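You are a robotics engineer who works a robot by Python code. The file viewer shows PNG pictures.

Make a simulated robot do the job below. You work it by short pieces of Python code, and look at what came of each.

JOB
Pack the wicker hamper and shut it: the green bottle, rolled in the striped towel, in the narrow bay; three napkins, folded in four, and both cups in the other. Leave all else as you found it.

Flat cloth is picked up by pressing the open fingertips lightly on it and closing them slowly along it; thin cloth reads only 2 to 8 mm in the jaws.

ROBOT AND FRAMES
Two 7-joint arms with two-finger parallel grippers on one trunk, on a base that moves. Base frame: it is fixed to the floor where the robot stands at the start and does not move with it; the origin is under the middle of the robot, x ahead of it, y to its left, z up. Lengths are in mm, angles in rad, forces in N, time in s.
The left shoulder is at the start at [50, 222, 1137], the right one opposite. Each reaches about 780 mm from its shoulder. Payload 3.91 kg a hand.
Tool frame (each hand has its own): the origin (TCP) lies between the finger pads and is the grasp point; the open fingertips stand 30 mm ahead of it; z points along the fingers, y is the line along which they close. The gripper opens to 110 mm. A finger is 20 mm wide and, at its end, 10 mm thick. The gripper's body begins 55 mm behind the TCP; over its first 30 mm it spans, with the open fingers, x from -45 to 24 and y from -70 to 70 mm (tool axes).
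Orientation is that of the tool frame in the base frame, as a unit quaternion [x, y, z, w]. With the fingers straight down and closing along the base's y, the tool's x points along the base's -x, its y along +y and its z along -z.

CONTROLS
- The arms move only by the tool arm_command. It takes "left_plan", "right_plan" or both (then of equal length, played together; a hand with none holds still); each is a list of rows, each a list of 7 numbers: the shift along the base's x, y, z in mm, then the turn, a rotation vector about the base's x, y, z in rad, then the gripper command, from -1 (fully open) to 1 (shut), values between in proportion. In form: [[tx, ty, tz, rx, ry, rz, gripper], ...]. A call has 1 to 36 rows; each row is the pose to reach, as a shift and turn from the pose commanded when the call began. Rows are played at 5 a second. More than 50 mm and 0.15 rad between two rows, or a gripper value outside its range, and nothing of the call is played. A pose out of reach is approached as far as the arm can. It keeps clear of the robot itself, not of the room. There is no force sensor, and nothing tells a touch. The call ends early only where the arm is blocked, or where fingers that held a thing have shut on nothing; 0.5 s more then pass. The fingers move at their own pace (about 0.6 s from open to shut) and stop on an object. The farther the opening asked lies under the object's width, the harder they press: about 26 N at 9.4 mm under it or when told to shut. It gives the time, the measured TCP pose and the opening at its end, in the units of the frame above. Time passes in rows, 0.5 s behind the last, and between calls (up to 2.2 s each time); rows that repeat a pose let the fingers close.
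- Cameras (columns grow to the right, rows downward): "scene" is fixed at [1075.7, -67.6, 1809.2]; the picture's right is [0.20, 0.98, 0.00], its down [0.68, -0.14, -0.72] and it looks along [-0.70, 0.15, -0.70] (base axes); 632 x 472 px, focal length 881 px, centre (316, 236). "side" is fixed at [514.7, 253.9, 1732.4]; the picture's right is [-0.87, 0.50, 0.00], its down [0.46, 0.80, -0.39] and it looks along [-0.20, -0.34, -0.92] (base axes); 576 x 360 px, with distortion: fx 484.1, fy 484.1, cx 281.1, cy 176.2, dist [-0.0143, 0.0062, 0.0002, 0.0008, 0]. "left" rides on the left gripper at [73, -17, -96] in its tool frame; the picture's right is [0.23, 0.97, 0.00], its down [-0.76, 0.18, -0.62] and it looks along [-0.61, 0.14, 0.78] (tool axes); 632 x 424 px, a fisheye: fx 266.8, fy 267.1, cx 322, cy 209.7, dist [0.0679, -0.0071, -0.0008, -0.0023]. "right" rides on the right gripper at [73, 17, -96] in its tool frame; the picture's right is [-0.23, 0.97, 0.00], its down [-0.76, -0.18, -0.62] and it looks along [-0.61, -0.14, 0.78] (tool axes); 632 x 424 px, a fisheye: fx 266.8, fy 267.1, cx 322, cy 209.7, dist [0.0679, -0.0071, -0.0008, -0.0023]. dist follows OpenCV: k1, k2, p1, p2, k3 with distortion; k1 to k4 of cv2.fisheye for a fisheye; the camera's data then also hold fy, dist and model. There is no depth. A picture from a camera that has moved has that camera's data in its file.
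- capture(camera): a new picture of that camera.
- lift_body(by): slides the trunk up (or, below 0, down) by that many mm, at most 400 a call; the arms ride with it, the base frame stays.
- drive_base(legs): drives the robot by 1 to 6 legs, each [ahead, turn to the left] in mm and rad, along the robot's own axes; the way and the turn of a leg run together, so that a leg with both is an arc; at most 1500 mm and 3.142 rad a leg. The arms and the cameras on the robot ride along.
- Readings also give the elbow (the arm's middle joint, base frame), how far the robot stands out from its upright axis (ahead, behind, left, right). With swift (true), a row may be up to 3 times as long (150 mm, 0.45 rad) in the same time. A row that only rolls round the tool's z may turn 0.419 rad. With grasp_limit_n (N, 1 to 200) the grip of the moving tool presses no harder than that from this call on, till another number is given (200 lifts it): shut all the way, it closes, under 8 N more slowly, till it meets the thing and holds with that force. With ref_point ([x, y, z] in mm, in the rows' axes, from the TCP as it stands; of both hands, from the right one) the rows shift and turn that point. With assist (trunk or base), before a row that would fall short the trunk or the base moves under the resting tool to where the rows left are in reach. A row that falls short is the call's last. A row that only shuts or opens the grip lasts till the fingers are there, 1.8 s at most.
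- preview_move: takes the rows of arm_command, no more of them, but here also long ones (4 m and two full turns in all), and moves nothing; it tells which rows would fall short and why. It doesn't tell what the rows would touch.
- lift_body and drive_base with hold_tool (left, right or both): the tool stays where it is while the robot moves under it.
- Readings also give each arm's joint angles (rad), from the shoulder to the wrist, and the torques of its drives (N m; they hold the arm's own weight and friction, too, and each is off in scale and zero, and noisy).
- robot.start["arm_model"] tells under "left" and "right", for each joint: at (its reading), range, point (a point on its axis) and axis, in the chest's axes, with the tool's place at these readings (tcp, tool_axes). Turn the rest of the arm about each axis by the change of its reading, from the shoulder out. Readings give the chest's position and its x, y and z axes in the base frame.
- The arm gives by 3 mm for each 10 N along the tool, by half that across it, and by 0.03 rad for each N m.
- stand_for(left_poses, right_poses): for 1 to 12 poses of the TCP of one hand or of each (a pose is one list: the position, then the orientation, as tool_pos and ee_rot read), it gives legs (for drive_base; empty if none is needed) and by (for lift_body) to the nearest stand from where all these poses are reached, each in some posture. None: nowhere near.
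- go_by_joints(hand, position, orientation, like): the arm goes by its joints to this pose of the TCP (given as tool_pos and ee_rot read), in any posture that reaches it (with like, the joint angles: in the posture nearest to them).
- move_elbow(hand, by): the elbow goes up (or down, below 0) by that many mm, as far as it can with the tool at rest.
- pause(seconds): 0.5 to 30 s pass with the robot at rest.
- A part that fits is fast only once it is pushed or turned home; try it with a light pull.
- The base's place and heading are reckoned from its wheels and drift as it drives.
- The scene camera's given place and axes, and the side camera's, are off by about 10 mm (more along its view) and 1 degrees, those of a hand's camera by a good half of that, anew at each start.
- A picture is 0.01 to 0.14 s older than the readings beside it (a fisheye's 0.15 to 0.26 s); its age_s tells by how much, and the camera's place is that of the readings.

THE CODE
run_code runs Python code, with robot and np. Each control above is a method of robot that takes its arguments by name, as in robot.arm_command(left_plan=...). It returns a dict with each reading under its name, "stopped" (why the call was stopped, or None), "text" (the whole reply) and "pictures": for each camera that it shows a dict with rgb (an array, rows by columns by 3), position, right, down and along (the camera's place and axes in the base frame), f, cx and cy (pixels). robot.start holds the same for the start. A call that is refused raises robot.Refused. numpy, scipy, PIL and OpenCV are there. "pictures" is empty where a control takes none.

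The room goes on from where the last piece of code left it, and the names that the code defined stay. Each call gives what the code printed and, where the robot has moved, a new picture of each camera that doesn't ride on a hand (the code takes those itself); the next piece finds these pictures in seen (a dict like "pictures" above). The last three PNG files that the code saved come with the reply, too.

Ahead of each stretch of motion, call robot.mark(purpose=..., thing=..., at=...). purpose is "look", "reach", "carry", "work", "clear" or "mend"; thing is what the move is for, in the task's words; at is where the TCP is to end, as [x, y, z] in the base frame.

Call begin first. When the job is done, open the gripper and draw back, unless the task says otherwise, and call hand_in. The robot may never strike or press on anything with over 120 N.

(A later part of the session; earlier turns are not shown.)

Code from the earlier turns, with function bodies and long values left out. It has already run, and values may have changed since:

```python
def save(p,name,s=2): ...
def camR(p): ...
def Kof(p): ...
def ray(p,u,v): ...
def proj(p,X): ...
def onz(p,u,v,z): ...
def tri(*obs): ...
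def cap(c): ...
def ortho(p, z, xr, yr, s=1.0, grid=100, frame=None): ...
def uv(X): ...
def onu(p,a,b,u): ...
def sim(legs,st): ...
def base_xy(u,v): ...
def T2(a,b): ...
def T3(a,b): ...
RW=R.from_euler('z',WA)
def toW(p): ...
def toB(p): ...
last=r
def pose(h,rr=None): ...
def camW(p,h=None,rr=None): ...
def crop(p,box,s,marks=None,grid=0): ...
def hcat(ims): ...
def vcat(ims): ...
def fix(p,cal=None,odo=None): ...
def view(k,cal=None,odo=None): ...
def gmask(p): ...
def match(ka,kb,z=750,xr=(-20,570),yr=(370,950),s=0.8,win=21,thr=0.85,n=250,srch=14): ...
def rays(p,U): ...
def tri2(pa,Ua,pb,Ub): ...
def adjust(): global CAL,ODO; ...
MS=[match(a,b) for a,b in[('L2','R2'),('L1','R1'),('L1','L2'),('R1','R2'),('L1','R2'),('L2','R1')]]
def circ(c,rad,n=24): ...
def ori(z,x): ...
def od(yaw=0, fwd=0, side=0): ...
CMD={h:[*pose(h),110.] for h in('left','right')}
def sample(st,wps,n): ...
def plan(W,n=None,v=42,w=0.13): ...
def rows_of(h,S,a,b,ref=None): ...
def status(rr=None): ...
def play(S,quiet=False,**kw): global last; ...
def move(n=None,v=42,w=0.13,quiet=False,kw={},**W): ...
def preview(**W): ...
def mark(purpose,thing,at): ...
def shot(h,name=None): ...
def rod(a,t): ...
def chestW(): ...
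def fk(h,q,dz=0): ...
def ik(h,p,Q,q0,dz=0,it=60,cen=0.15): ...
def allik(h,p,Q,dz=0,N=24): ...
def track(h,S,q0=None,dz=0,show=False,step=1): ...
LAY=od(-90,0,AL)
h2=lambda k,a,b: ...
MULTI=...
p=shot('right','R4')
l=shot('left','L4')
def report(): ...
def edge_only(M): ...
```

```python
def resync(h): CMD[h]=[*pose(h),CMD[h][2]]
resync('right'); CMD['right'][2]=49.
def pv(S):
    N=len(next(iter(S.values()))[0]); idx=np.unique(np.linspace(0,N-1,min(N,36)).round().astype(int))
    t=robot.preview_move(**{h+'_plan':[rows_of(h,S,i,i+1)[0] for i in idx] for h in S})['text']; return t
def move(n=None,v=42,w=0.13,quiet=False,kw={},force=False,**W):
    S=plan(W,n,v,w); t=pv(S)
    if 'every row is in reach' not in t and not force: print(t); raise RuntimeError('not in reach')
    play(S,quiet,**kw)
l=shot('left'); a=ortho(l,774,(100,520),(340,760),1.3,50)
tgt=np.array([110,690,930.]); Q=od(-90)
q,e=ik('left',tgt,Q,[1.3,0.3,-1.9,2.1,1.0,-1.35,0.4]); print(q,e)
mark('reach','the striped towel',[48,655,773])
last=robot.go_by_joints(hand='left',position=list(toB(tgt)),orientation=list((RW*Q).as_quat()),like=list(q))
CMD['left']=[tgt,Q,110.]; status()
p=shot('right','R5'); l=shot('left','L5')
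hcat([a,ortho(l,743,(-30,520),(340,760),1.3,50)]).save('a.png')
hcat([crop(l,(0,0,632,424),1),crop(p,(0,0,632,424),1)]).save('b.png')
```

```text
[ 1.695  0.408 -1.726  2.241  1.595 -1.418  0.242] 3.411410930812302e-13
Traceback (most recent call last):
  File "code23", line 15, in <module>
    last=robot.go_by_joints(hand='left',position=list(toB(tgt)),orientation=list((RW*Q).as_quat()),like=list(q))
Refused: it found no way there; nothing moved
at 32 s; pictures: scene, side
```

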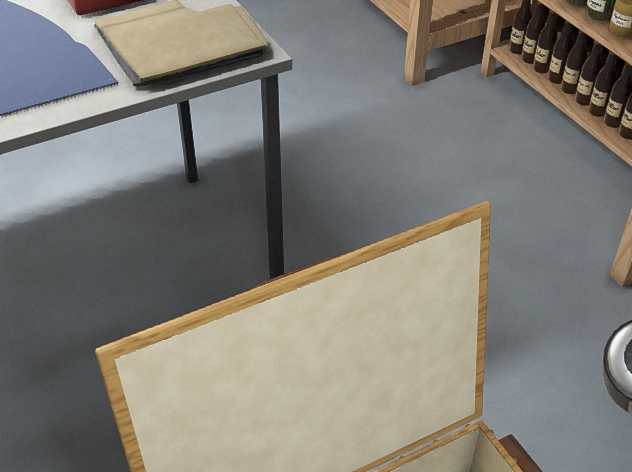

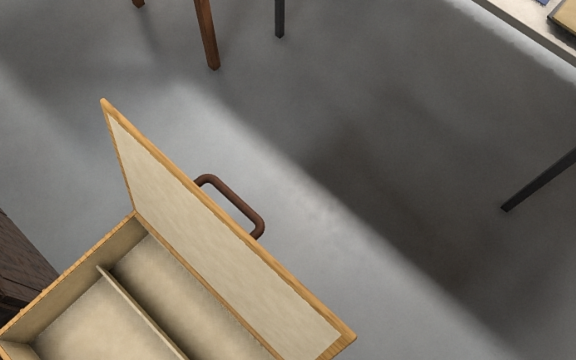

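```python
done=False
for tgt,yaw in [([130,820,930.],-60),([130,900,950.],-45),([110,960,960.],-30)]:
    tgt=np.array(tgt); Q=od(yaw)
    q,e=ik('left',tgt,Q,[1.3,0.8,-1.7,2.3,1.3,-1.35,0.8]); print(q,e)
    try:
        last=robot.go_by_joints(hand='left',position=list(toB(tgt)),orientation=list((RW*Q).as_quat()),like=list(q)); done=True; break
    except robot.Refused as ex: print(ex)
if done: CMD['left']=[tgt,Q,110.]; status()
p=shot('right','R5'); l=shot('left','L5')
hcat([a,ortho(l,743,(-30,520),(340,960),1.3,50)]).save('a.png')
hcat([crop(l,(0,0,632,424),1),crop(p,(0,0,632,424),1)]).save('b.png')
```

```text
[ 1.638  0.951 -1.693  2.382  1.548 -1.496  0.374] 2.364246526067689e-13
left at [130.6 820.1 930.4] err [0.6 0.1 0.4] rot err 0.004 open 109.8 q [ 1.58  0.96 -1.64  2.38  1.53 -1.52  0.37] elbow [  66. 1102. 1134.]
right at [ 79.1 452.2 841.7] err [ 0.2  0.2 -0.1] rot err 0.002 open 49.4 q [ 1.48  1.1  -1.99  2.51 -2.    1.26 -0.09] elbow [  36.  168. 1112.]
t 36.8 chest [-167.4  645.9 1133.1] {}
at 37 s; pictures: scene, side, a.png, b.png
```

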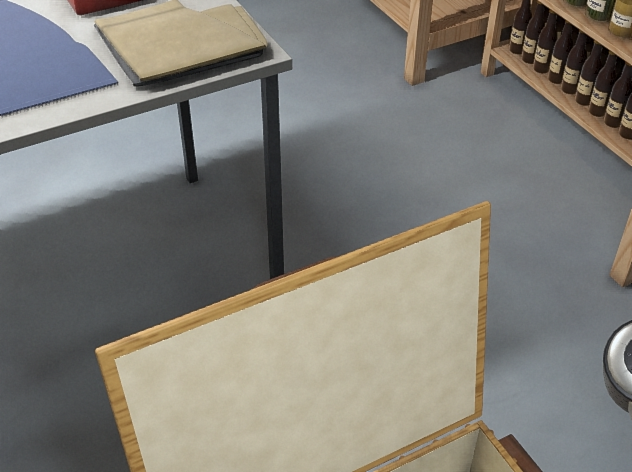

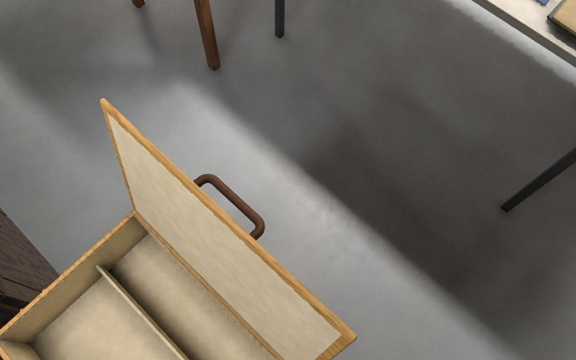

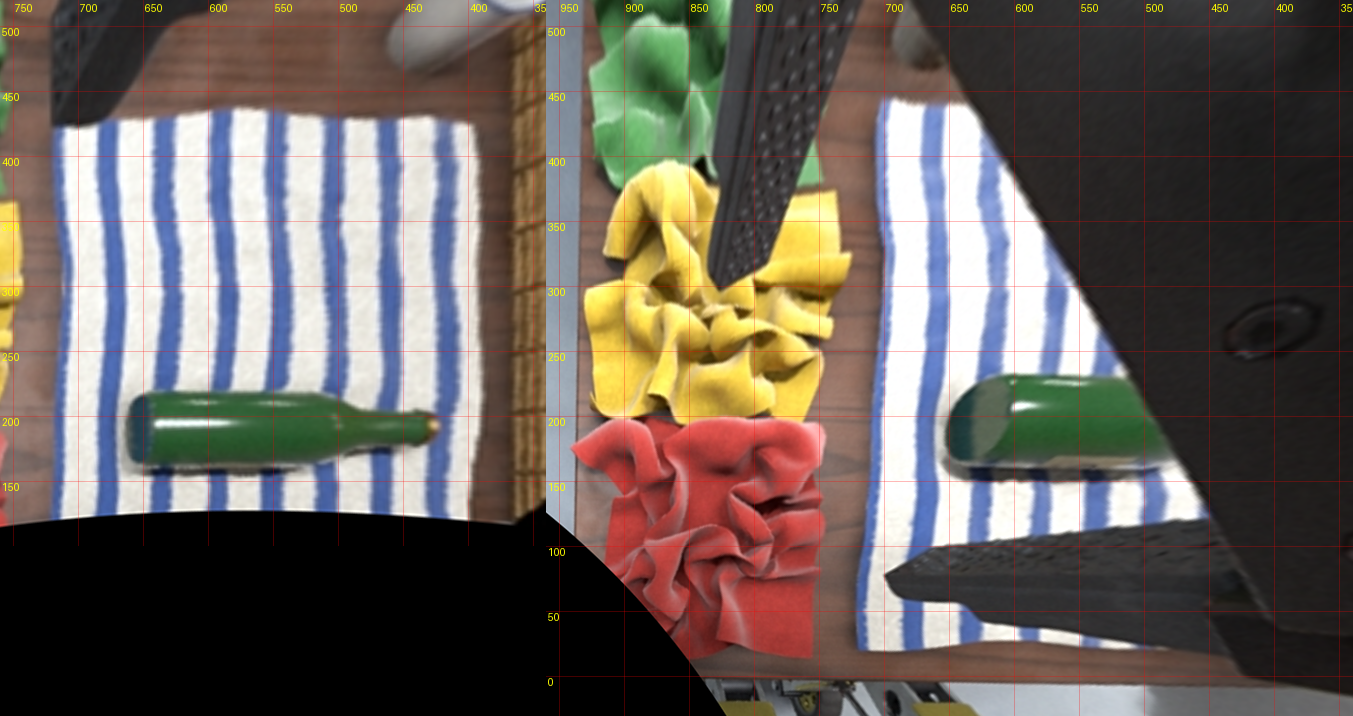

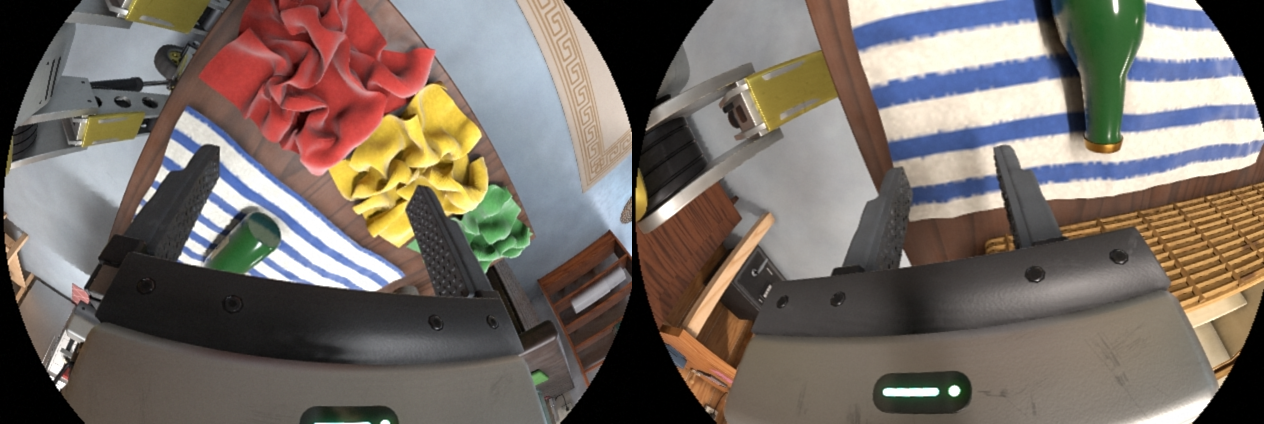

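```python
def notbottle(M): return [m for m in M if not (lambda X:100<X[0]<260 and 380<X[1]<700)(onz(view(m[0]),*m[1],744))]
for b in('L1','R1','L2','R2'): MS.append(notbottle(match('L5',b,750,(-40,570),(340,960),thr=0.9)))
for b in('L1','R1'): MS.append(notbottle(match('R5',b,743,(-40,400),(300,700),thr=0.88)))
adjust(); report()
hcat([ortho(view(k),743,(-30,300),(340,800),1.3,50) for k in('R5','R1','L5')]).save('a.png')
```

```text
{'left': array([ 1.408, -3.319,  1.031, -0.   ,  0.003,  0.005]), 'right': array([-0.333,  2.088, -2.776,  0.004,  0.012, -0.004])} [ 0.316  0.61  -0.003] rms 0.9517553480485733 649 fingers [-0.026 -0.147  0.341 -0.364 -1.529  0.    -1.081  1.16   0.635 -0.418
  1.283  0.209 -0.379  0.915 -0.926 -0.328]
L2 R2 47 err 0.24 towel z [742.094 743.119 743.872] 11
L1 R1 63 err 0.12 towel z [745.051 745.885 748.475] 17
L1 L2 132 err 0.21 towel z [738.901 739.548 740.207] 4
R1 R2 76 err 0.18 towel z [738.492 739.779 740.374] 16
L1 R2 39 err 0.27 towel z [743.937 745.965 747.713] 4
L2 R1 34 err 0.22 towel z [741.745 742.417 742.786] 11
R4 R1 14 err 0.24 towel z [743.068 744.209 744.461] 14
R4 R2 7 err 0.16 towel z [742.924 744.018 744.82 ] 7
R4 L1 11 err 0.23 towel z [744.176 745.005 746.908] 11
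R4 L2 7 err 0.07 towel z [742.624 743.152 744.168] 7
L5 L1 91 err 0.6 towel z [738.193 738.588 738.753] 3
L5 R1 8 err 0.93 towel z [739.22  739.743 740.142] 3
L5 L2 36 err 0.61 towel z None 0
L5 R2 3 err 0.28 towel z None 0
R5 L1 7 err 0.19 towel z [745.656 747.263 749.522] 7
R5 R1 7 err 0.2 towel z [742.103 746.208 749.004] 7
at 37 s; pictures: a.png
```

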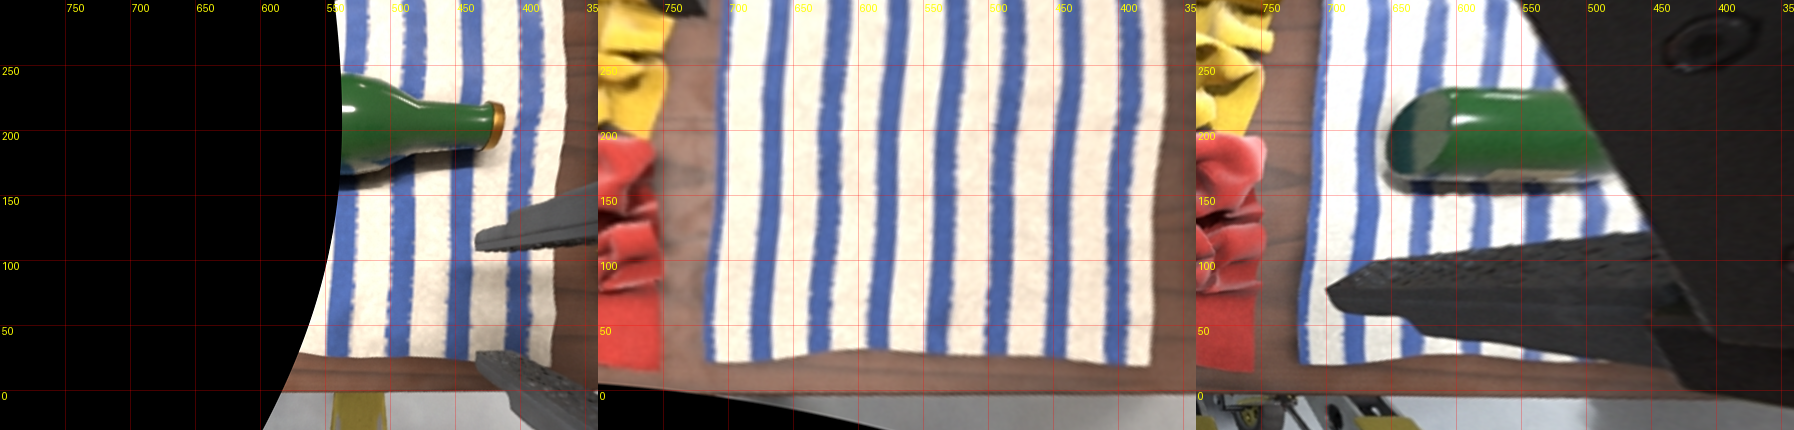

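```python
Q=od(-90)
mark('reach','the striped towel',[53,548,771])
move(left=[([60,670,805],Q,40),([53,665,771],Q,40)],right=[([60,433,800],Q,40),([53,430,771],Q,40)],n=[6,4])
print(last['left_joint torques'],last['right_joint torques'])
p=shot('right'); l=shot('left')
hcat([crop(l,(160,40,480,300),3),crop(p,(160,40,480,300),3)]).save('b.png')
```

```text
left at [ 53.2 665.1 771.5] err [0.2 0.1 0.5] rot err 0.005 open 39.9 q [ 1.22  0.26 -1.95  2.14  1.02 -1.39  0.42] elbow [ 152.  928. 1025.]
right at [ 52.8 430.9 771.6] err [-0.2  0.9  0.6] rot err 0.005 open 38.4 q [ 1.3   1.09 -2.14  2.44 -2.32  1.19 -0.02] elbow [  31.  170. 1081.]
t 39.4 chest [-167.6  646.1 1132.9] {"left joints allow a turn about the tool's z of": [3.84, -3.142], "right joints allow a turn about the tool's z of": [3.142, -3.142]}
[8.88, -0.55, 4.27, 2.8, 0.12, 0.15, -0.01] [8.64, 0.58, 1.79, 3.39, -0.24, -0.17, 0.09]
at 39 s; pictures: scene, side, b.png
```

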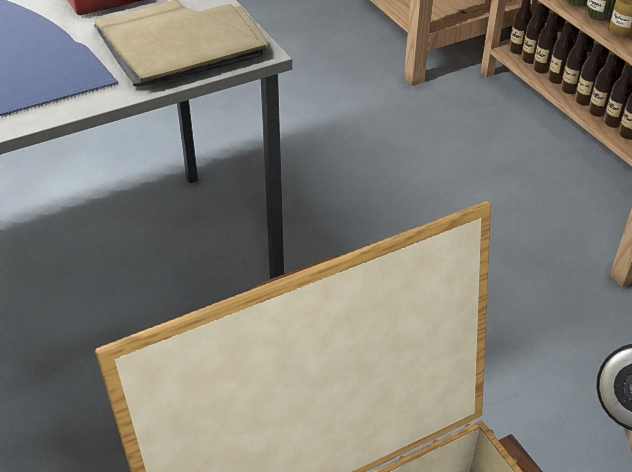

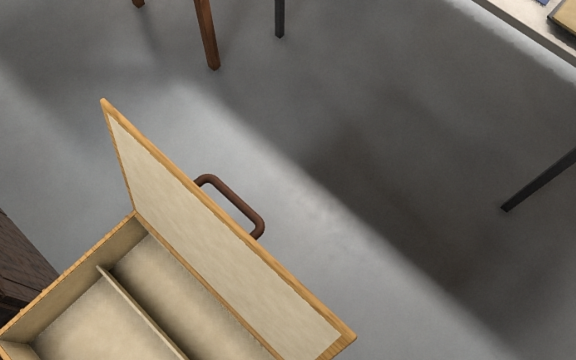

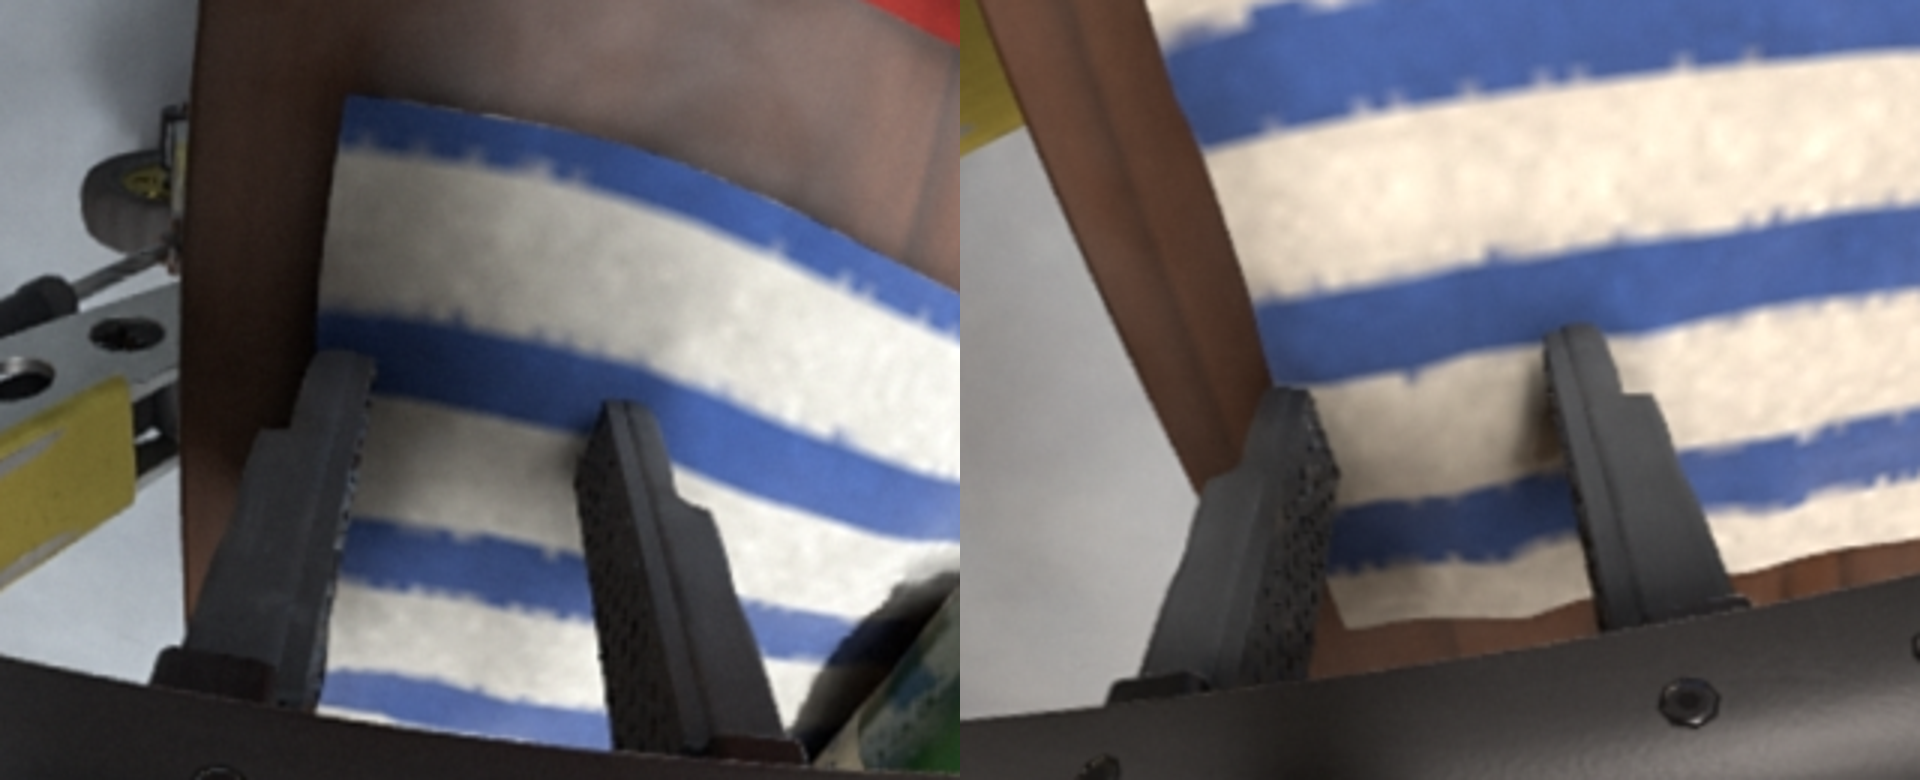

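```python
mark('work','the striped towel',[53,548,769])
move(left=[([53,665,769],Q,40),([53,665,769],Q,13),([53,665,769],Q,0)],right=[([53,430,769],Q,40),([53,430,769],Q,13),([53,430,769],Q,0)],n=[1,5,1])
print(last['left_joint torques'],last['right_joint torques'])
p=shot('right'); l=shot('left')
hcat([crop(l,(160,40,480,300),3),crop(p,(160,40,480,300),3)]).save('b.png')
```

```text
left at [ 53.2 664.7 771.3] err [ 0.2 -0.3  2.3] rot err 0.002 open 2.7 q [ 1.22  0.26 -1.95  2.13  1.02 -1.38  0.42] elbow [ 152.  929. 1024.]
right at [ 53.3 431.3 771.5] err [0.3 1.3 2.5] rot err 0.009 open 4.9 q [ 1.3   1.09 -2.14  2.44 -2.33  1.18 -0.03] elbow [  30.  168. 1081.]
t 51.5 chest [-167.8  646.2 1132.8] {"left joints allow a turn about the tool's z of": [4.014, -3.316], "right joints allow a turn about the tool's z of": [3.142, -3.142]}
[8.2, -0.55, 4.02, 1.53, -0.16, 0.16, 0.01] [6.78, 1.32, 0.89, 2.09, -0.11, 0.08, 0.11]
at 52 s; pictures: scene, side, b.png
```

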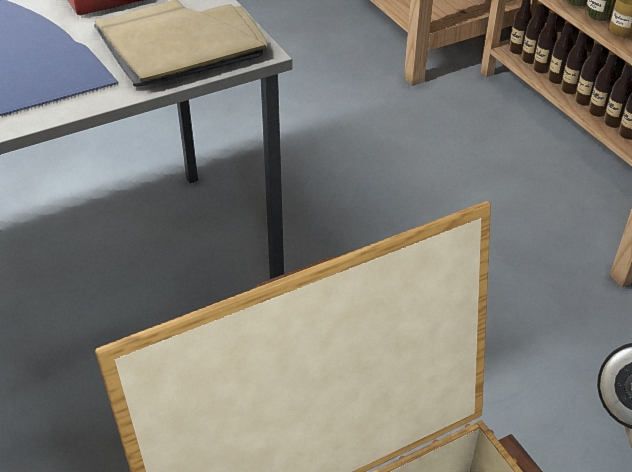

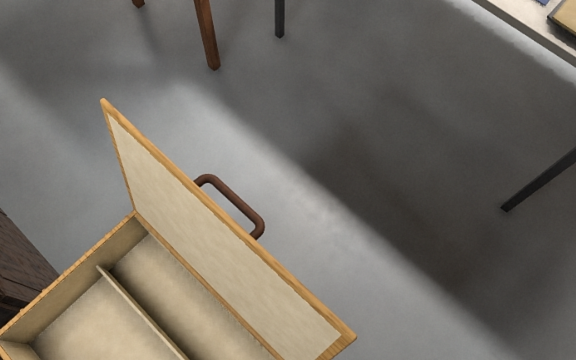

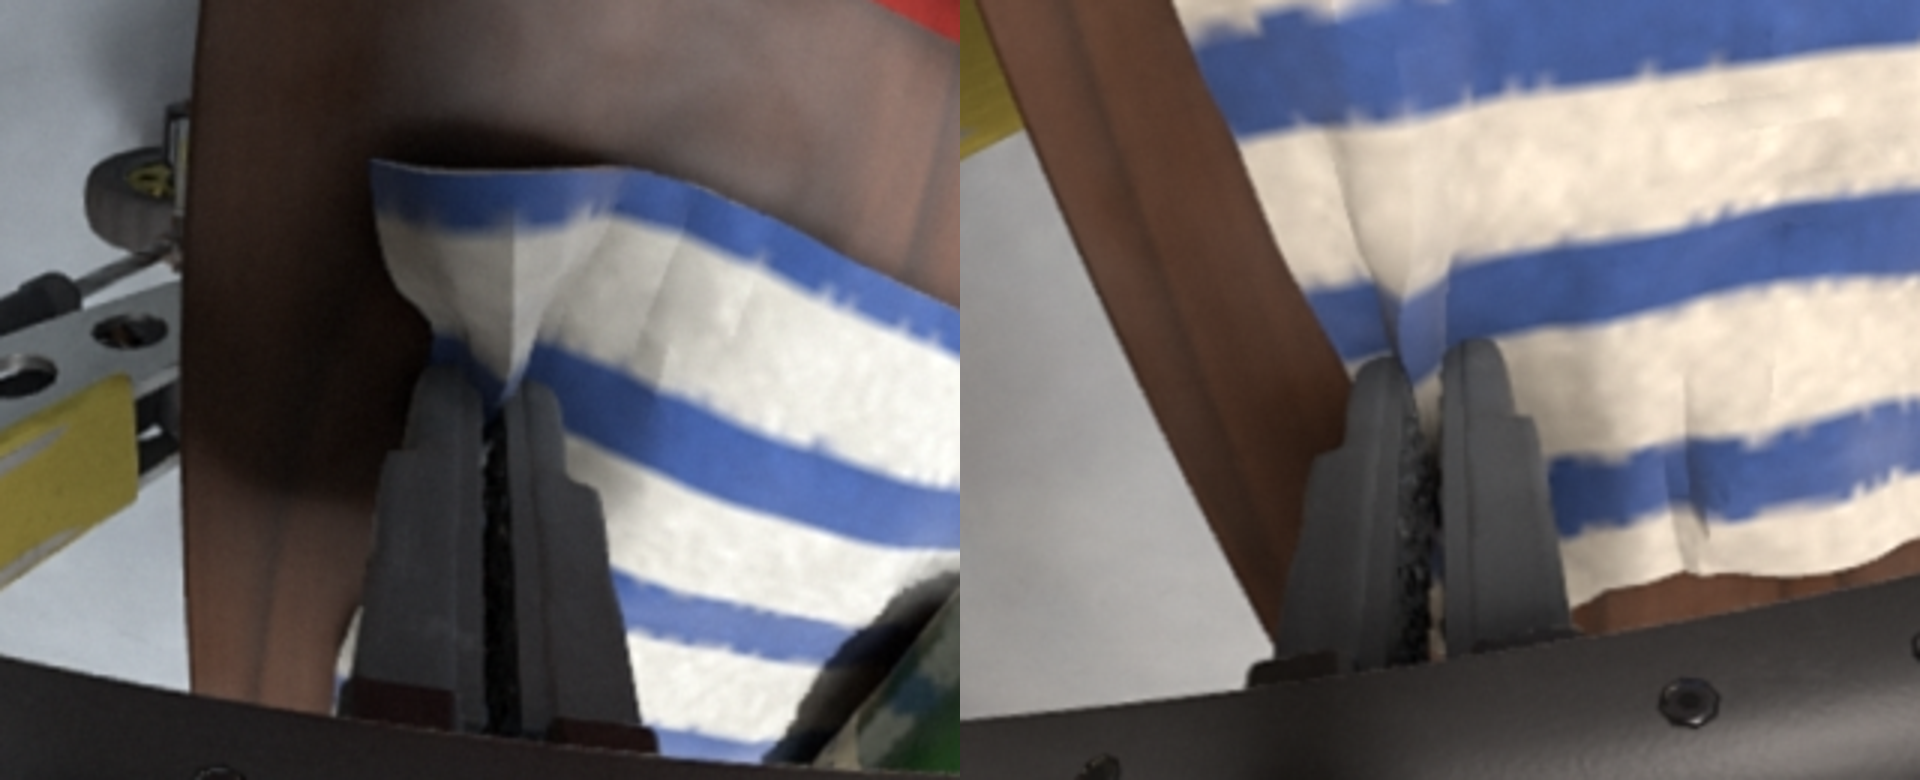

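```python
ZT=740.5
def cylY(x,z,y0,y1,rad,n=16):
    a=np.linspace(0,2*np.pi,n,endpoint=False); return np.vstack([np.stack([x+rad*np.cos(a),np.full(n,y),z+rad*np.sin(a)],1) for y in np.linspace(y0,y1,3)])
m=cylY(190,773,520,650,31)
hcat([crop(l,(200,0,632,424),2,proj(l,m)),crop(p,(200,0,632,424),2,proj(p,np.vstack([m,cylY(190,773,424,424,14)])))]).save('b.png')
hcat([ortho(q,743,(-30,520),(300,800),1.3,50) for q in(l,p)]).save('a.png')
```

```text
at 52 s; pictures: b.png, a.png
```

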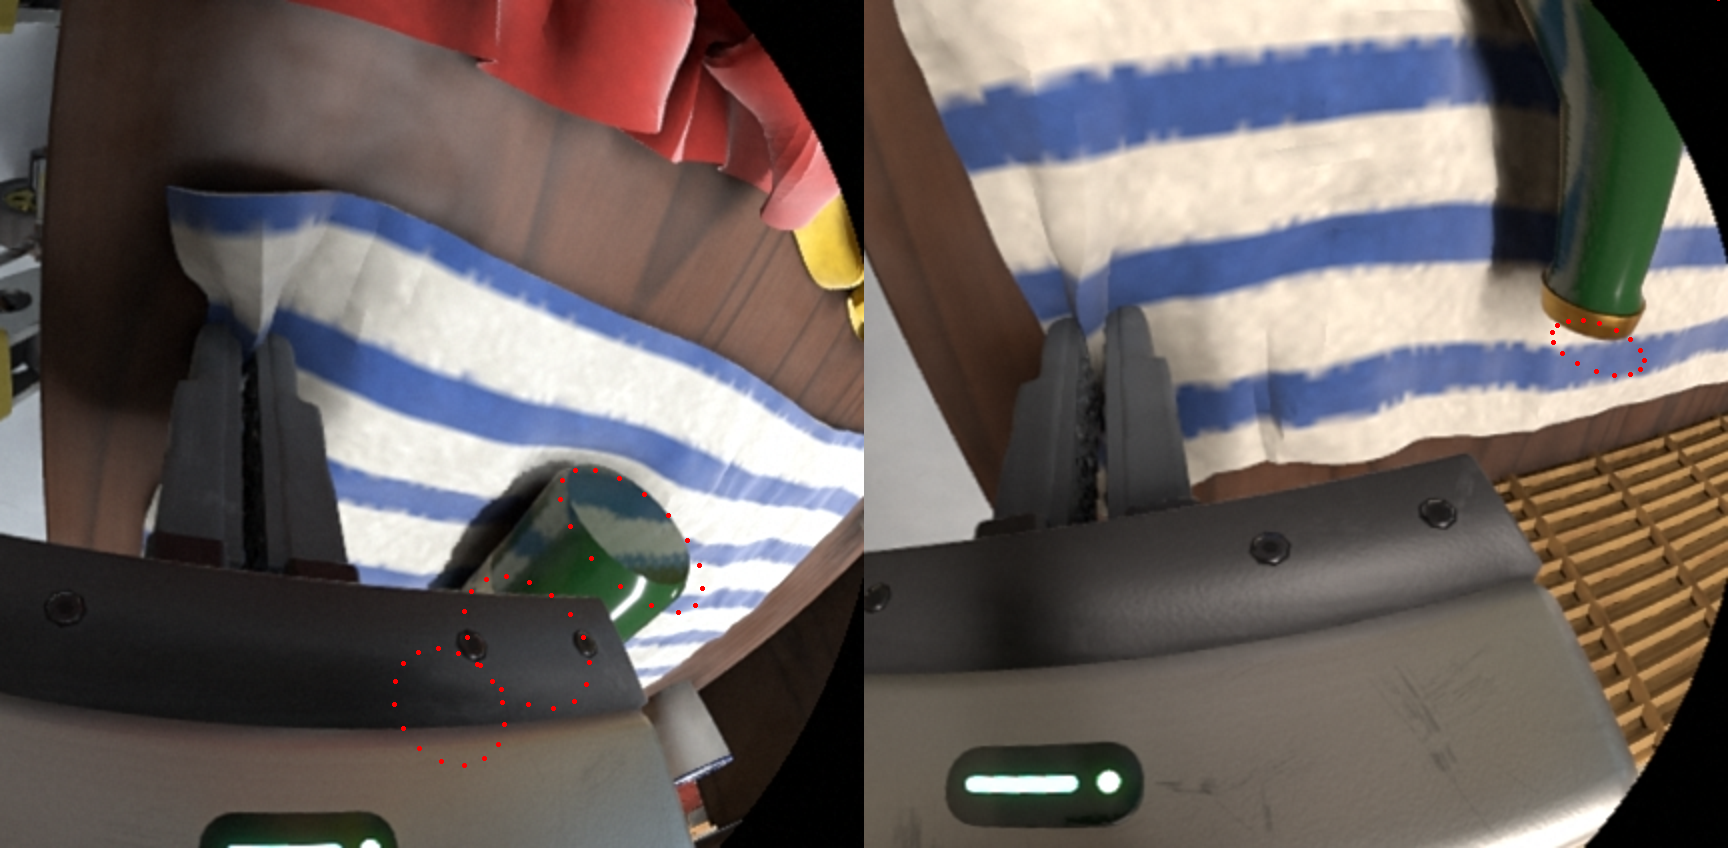

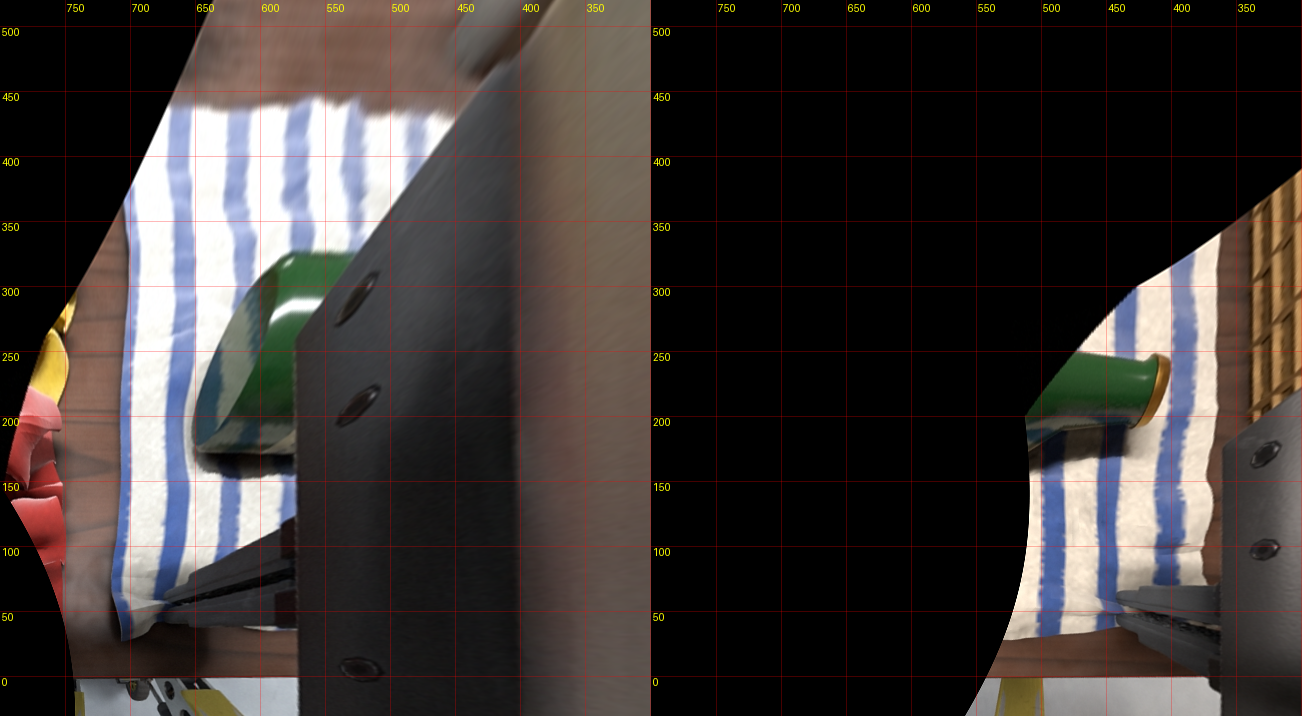

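```python
arc=[(92,830),(155,878),(215,865),(250,830),(262,795)]
mark('work','the striped towel',[262,548,795])
move(left=[([x,665,z],Q,0) for x,z in arc],right=[([x,430,z],Q,0) for x,z in arc],n=[3,3,3,2,3])
p=shot('right'); l=shot('left')
hcat([crop(l,(0,0,632,330),2),]).save('a.png');crop(p,(0,0,632,330),2).save('b.png')
```

```text
left at [263.  665.1 795.7] err [1.  0.1 0.7] rot err 0.003 open 2.7 q [ 1.34  0.25 -1.75  1.49  1.36 -1.32 -0.29] elbow [ 164.  926. 1061.]
right at [261.8 430.8 794.5] err [-0.2  0.8 -0.5] rot err 0.006 open 2.3 q [ 1.47  0.82 -1.94  1.76 -1.74  1.15 -0.58] elbow [ 101.  221. 1104.]
t 54.8 chest [-167.5  646.  1133.5] {"left joints allow a turn about the tool's z of": [2.618, -3.316], "right joints allow a turn about the tool's z of": [3.665, -2.443]}
at 55 s; pictures: scene, side, a.png, b.png
```

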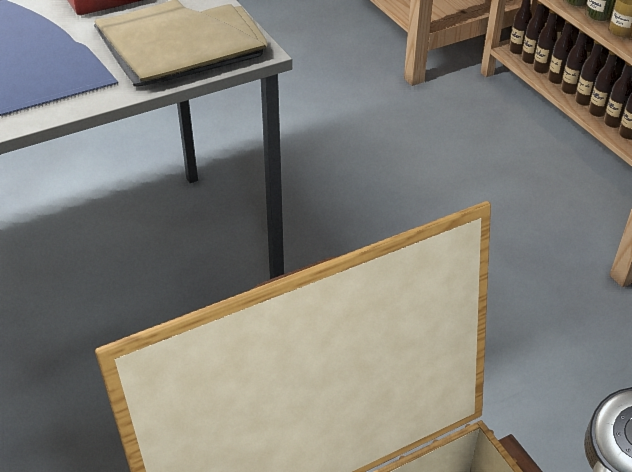

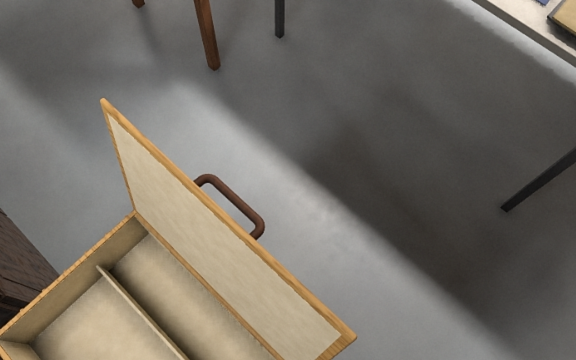

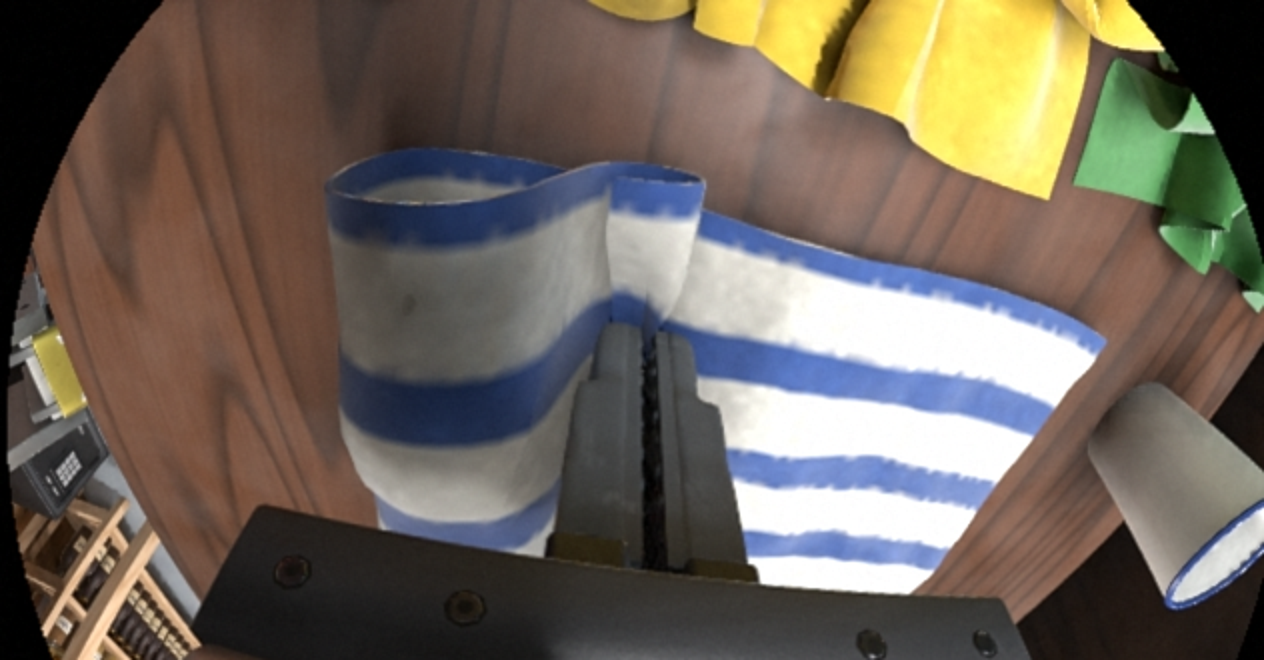

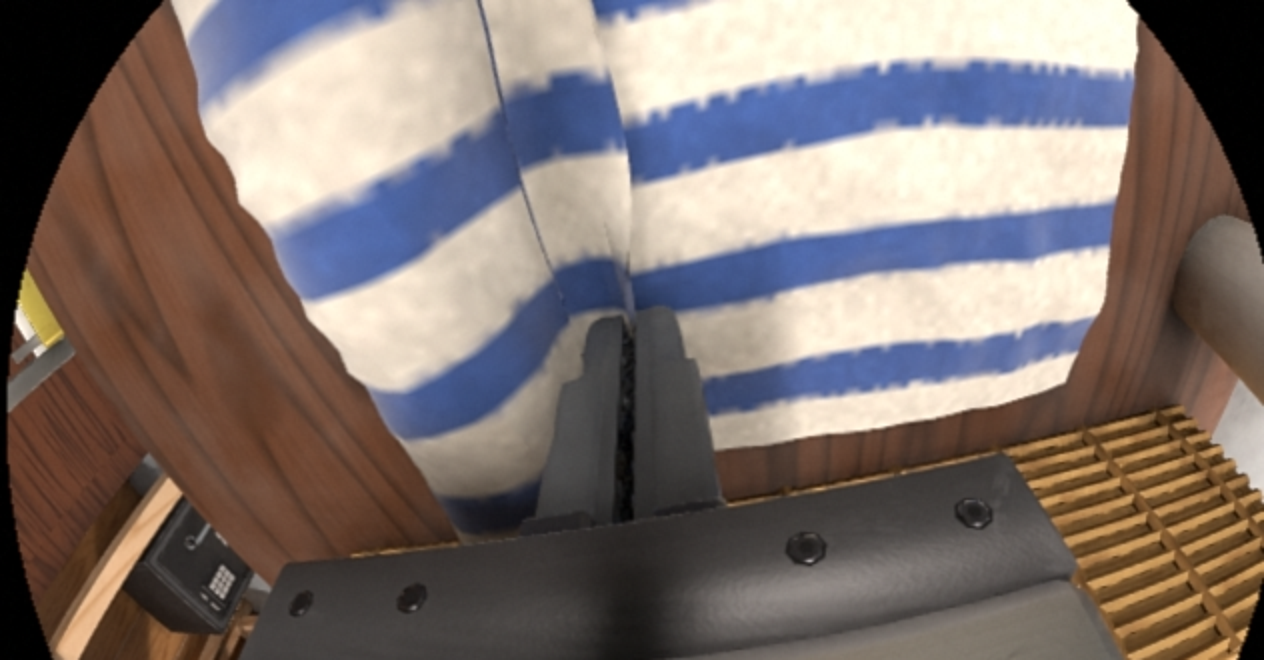

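```python
mark('work','the striped towel',[262,548,779])
S=plan({'left':[([262,665,779],Q,0),([263,665,780],Q,24),([270,675,830],Q,24),([280,740,900],Q,40)],
        'right':[([262,430,779],Q,0),([263,430,780],Q,24),([265,440,840],Q,24),([200,550,865],Q,0)]},[2,2,3,4]); print(pv(S)); play(S)
p=shot('right'); l=shot('left')
hcat([crop(l,(0,0,632,330),2),]).save('a.png');crop(p,(0,0,632,330),2).save('b.png')
hcat([ortho(q,774,(100,520),(300,800),1.5,25) for q in(l,p)]).save('c.png')
```

```text
every row is in reach
left at [280.1 740.  899.8] err [ 0.1 -0.  -0.2] rot err 0.003 open 40.7 q [ 1.53  0.5  -1.65  1.68  1.53 -1.47 -0.4 ] elbow [ 150.  997. 1118.]
right at [199.2 550.3 864.7] err [-0.8  0.3 -0.3] rot err 0.002 open 0.0 q [ 1.59  0.59 -1.86  2.01 -1.68  1.31 -0.12] elbow [ 145.  277. 1130.]
t 57.6 chest [-167.4  645.8 1130.4] {"left joints allow a turn about the tool's z of": [2.443, -3.316], "right joints allow a turn about the tool's z of": [3.142, -2.793]}
at 58 s; pictures: scene, side, a.png, b.png, c.png
```

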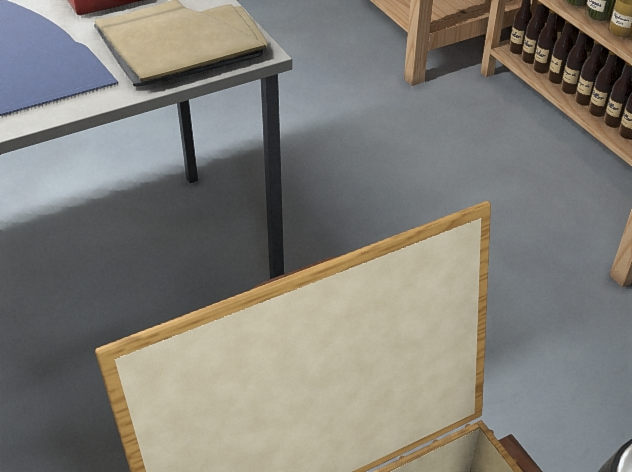

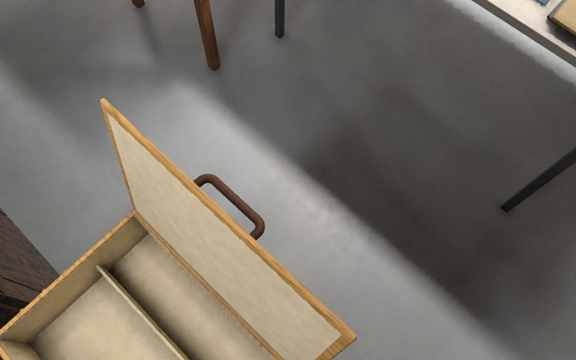

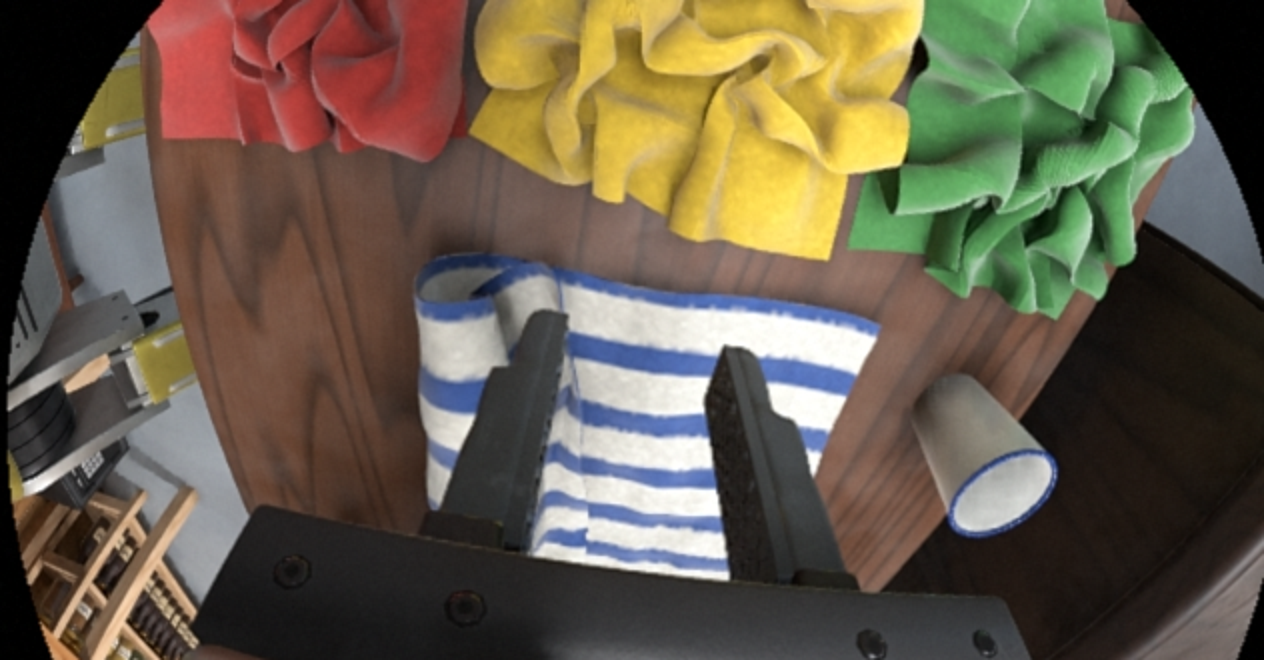

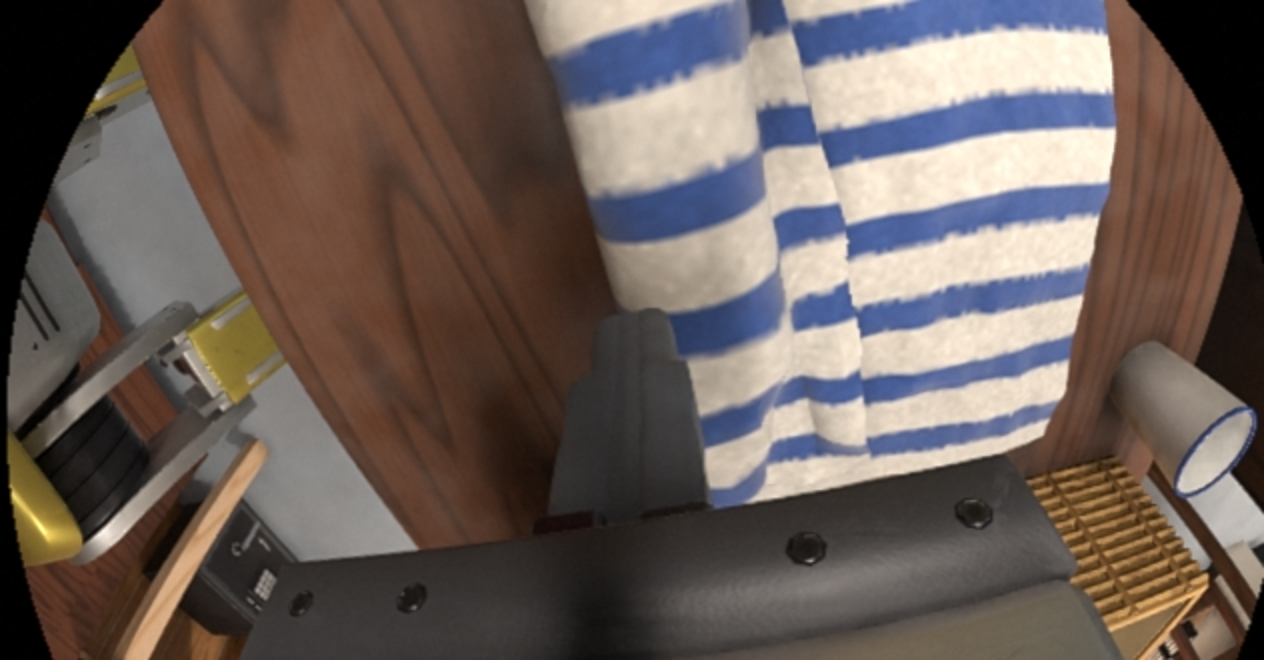

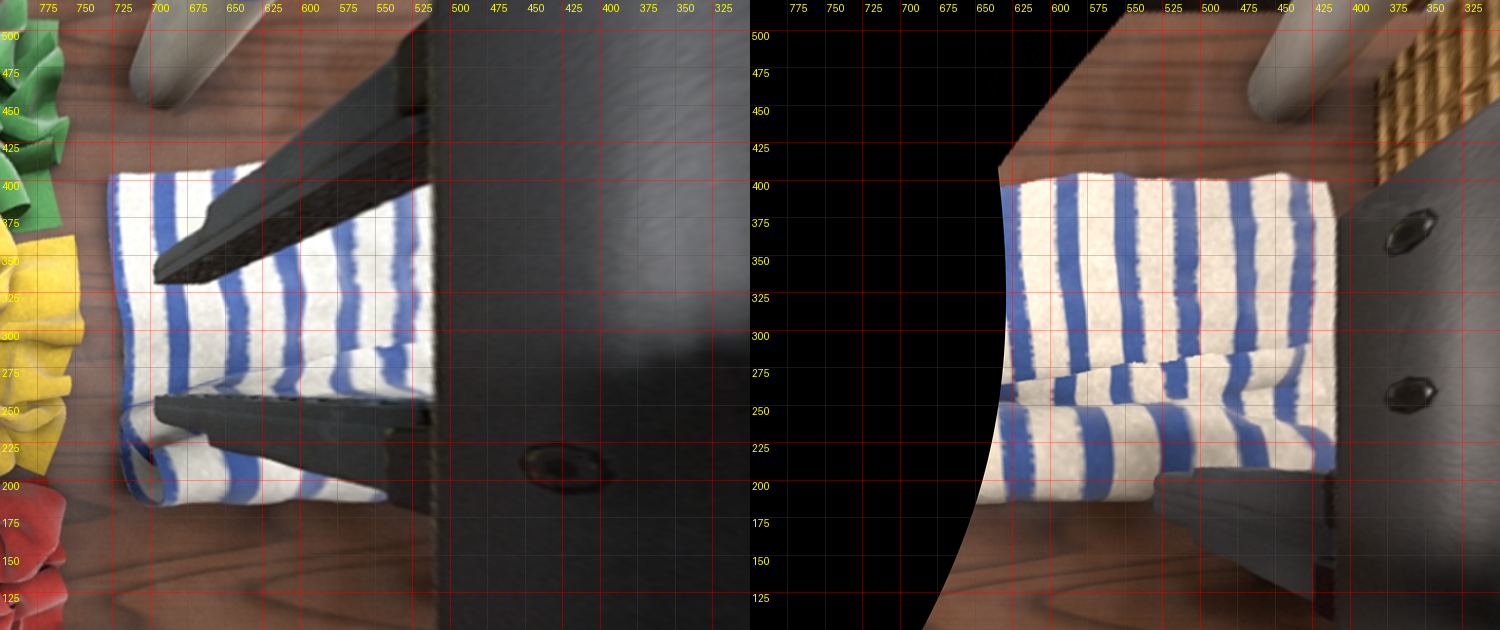

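```python
def stroke(xc,rho=33.,zc=773.,a=9.,f0=-50,f1=35,press=2.5,stop=None):
    out=[]; rb=rho-1; f0,f1=np.radians([f0,f1])
    for f in np.linspace(f0,0,4): out.append((xc+rb*(f-f0)+rho*np.sin(f)-a,zc+rho*np.cos(f)+30-press,xc+rb*(f-f0)))
    x1=xc-rb*f0+2*a
    out.append((x1-a,zc+rho+30-press,x1-a))
    for f in np.linspace(0,f1,3): out.append((x1+rb*f+rho*np.sin(f)+a,zc+rho*np.cos(f)+30-press,x1+rb*f))
    return [o for o in out if stop is None or o[2]<=stop]
def roll_once(xc,y,nxt=True,**k):
    s=stroke(xc,**k); print(np.round(s,1).T)
    wp=[([s[0][0]-6,y,s[0][1]+14],Q,0)]+[([x,y,z],Q,0) for x,z,_ in s]
    wp+=[([s[-1][0]+2,y,s[-1][1]+0.2],Q,0),([s[-1][0]+3,y,858],Q,0),([s[-1][2]-25,y,862],Q,0)]
    mark('work','the green bottle, rolled in the striped towel',[s[-1][0],y,s[-1][1]])
    move(right=wp,n=[2,2]+[1]*(len(s)-1)+[1,2,2]); return s[-1][2]
xe=roll_once(219,575)
p=shot('right'); l=shot('left')
hcat([crop(l,(0,0,632,330),2),]).save('a.png');crop(p,(0,0,632,330),2).save('b.png')
hcat([ortho(q,774,(100,520),(300,800),1.5,25) for q in(l,p)]).save('c.png')
```

```text
[[184.7 201.2 219.2 237.9 255.9 273.9 293.6 312.4]
 [821.7 828.1 832.1 833.5 833.5 833.5 832.  827.5]
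 [219.  228.3 237.6 246.9 255.9 264.9 274.7 284.5]]
left at [280.1 739.8 899.6] err [ 0.1 -0.2 -0.4] rot err 0.003 open 40.7 q [ 1.52  0.5  -1.66  1.67  1.52 -1.46 -0.4 ] elbow [ 150.  996. 1121.]
right at [259.5 575.3 861.8] err [ 0.1  0.3 -0.2] rot err 0.005 open 0.0 q [ 1.55  0.45 -1.82  1.72 -1.63  1.32 -0.28] elbow [ 162.  313. 1125.]
t 61.3 chest [-167.4  646.  1135.6] {"right joints allow a turn about the tool's z of": [3.316, -2.618]}
at 61 s; pictures: scene, side, a.png, b.png, c.png
```

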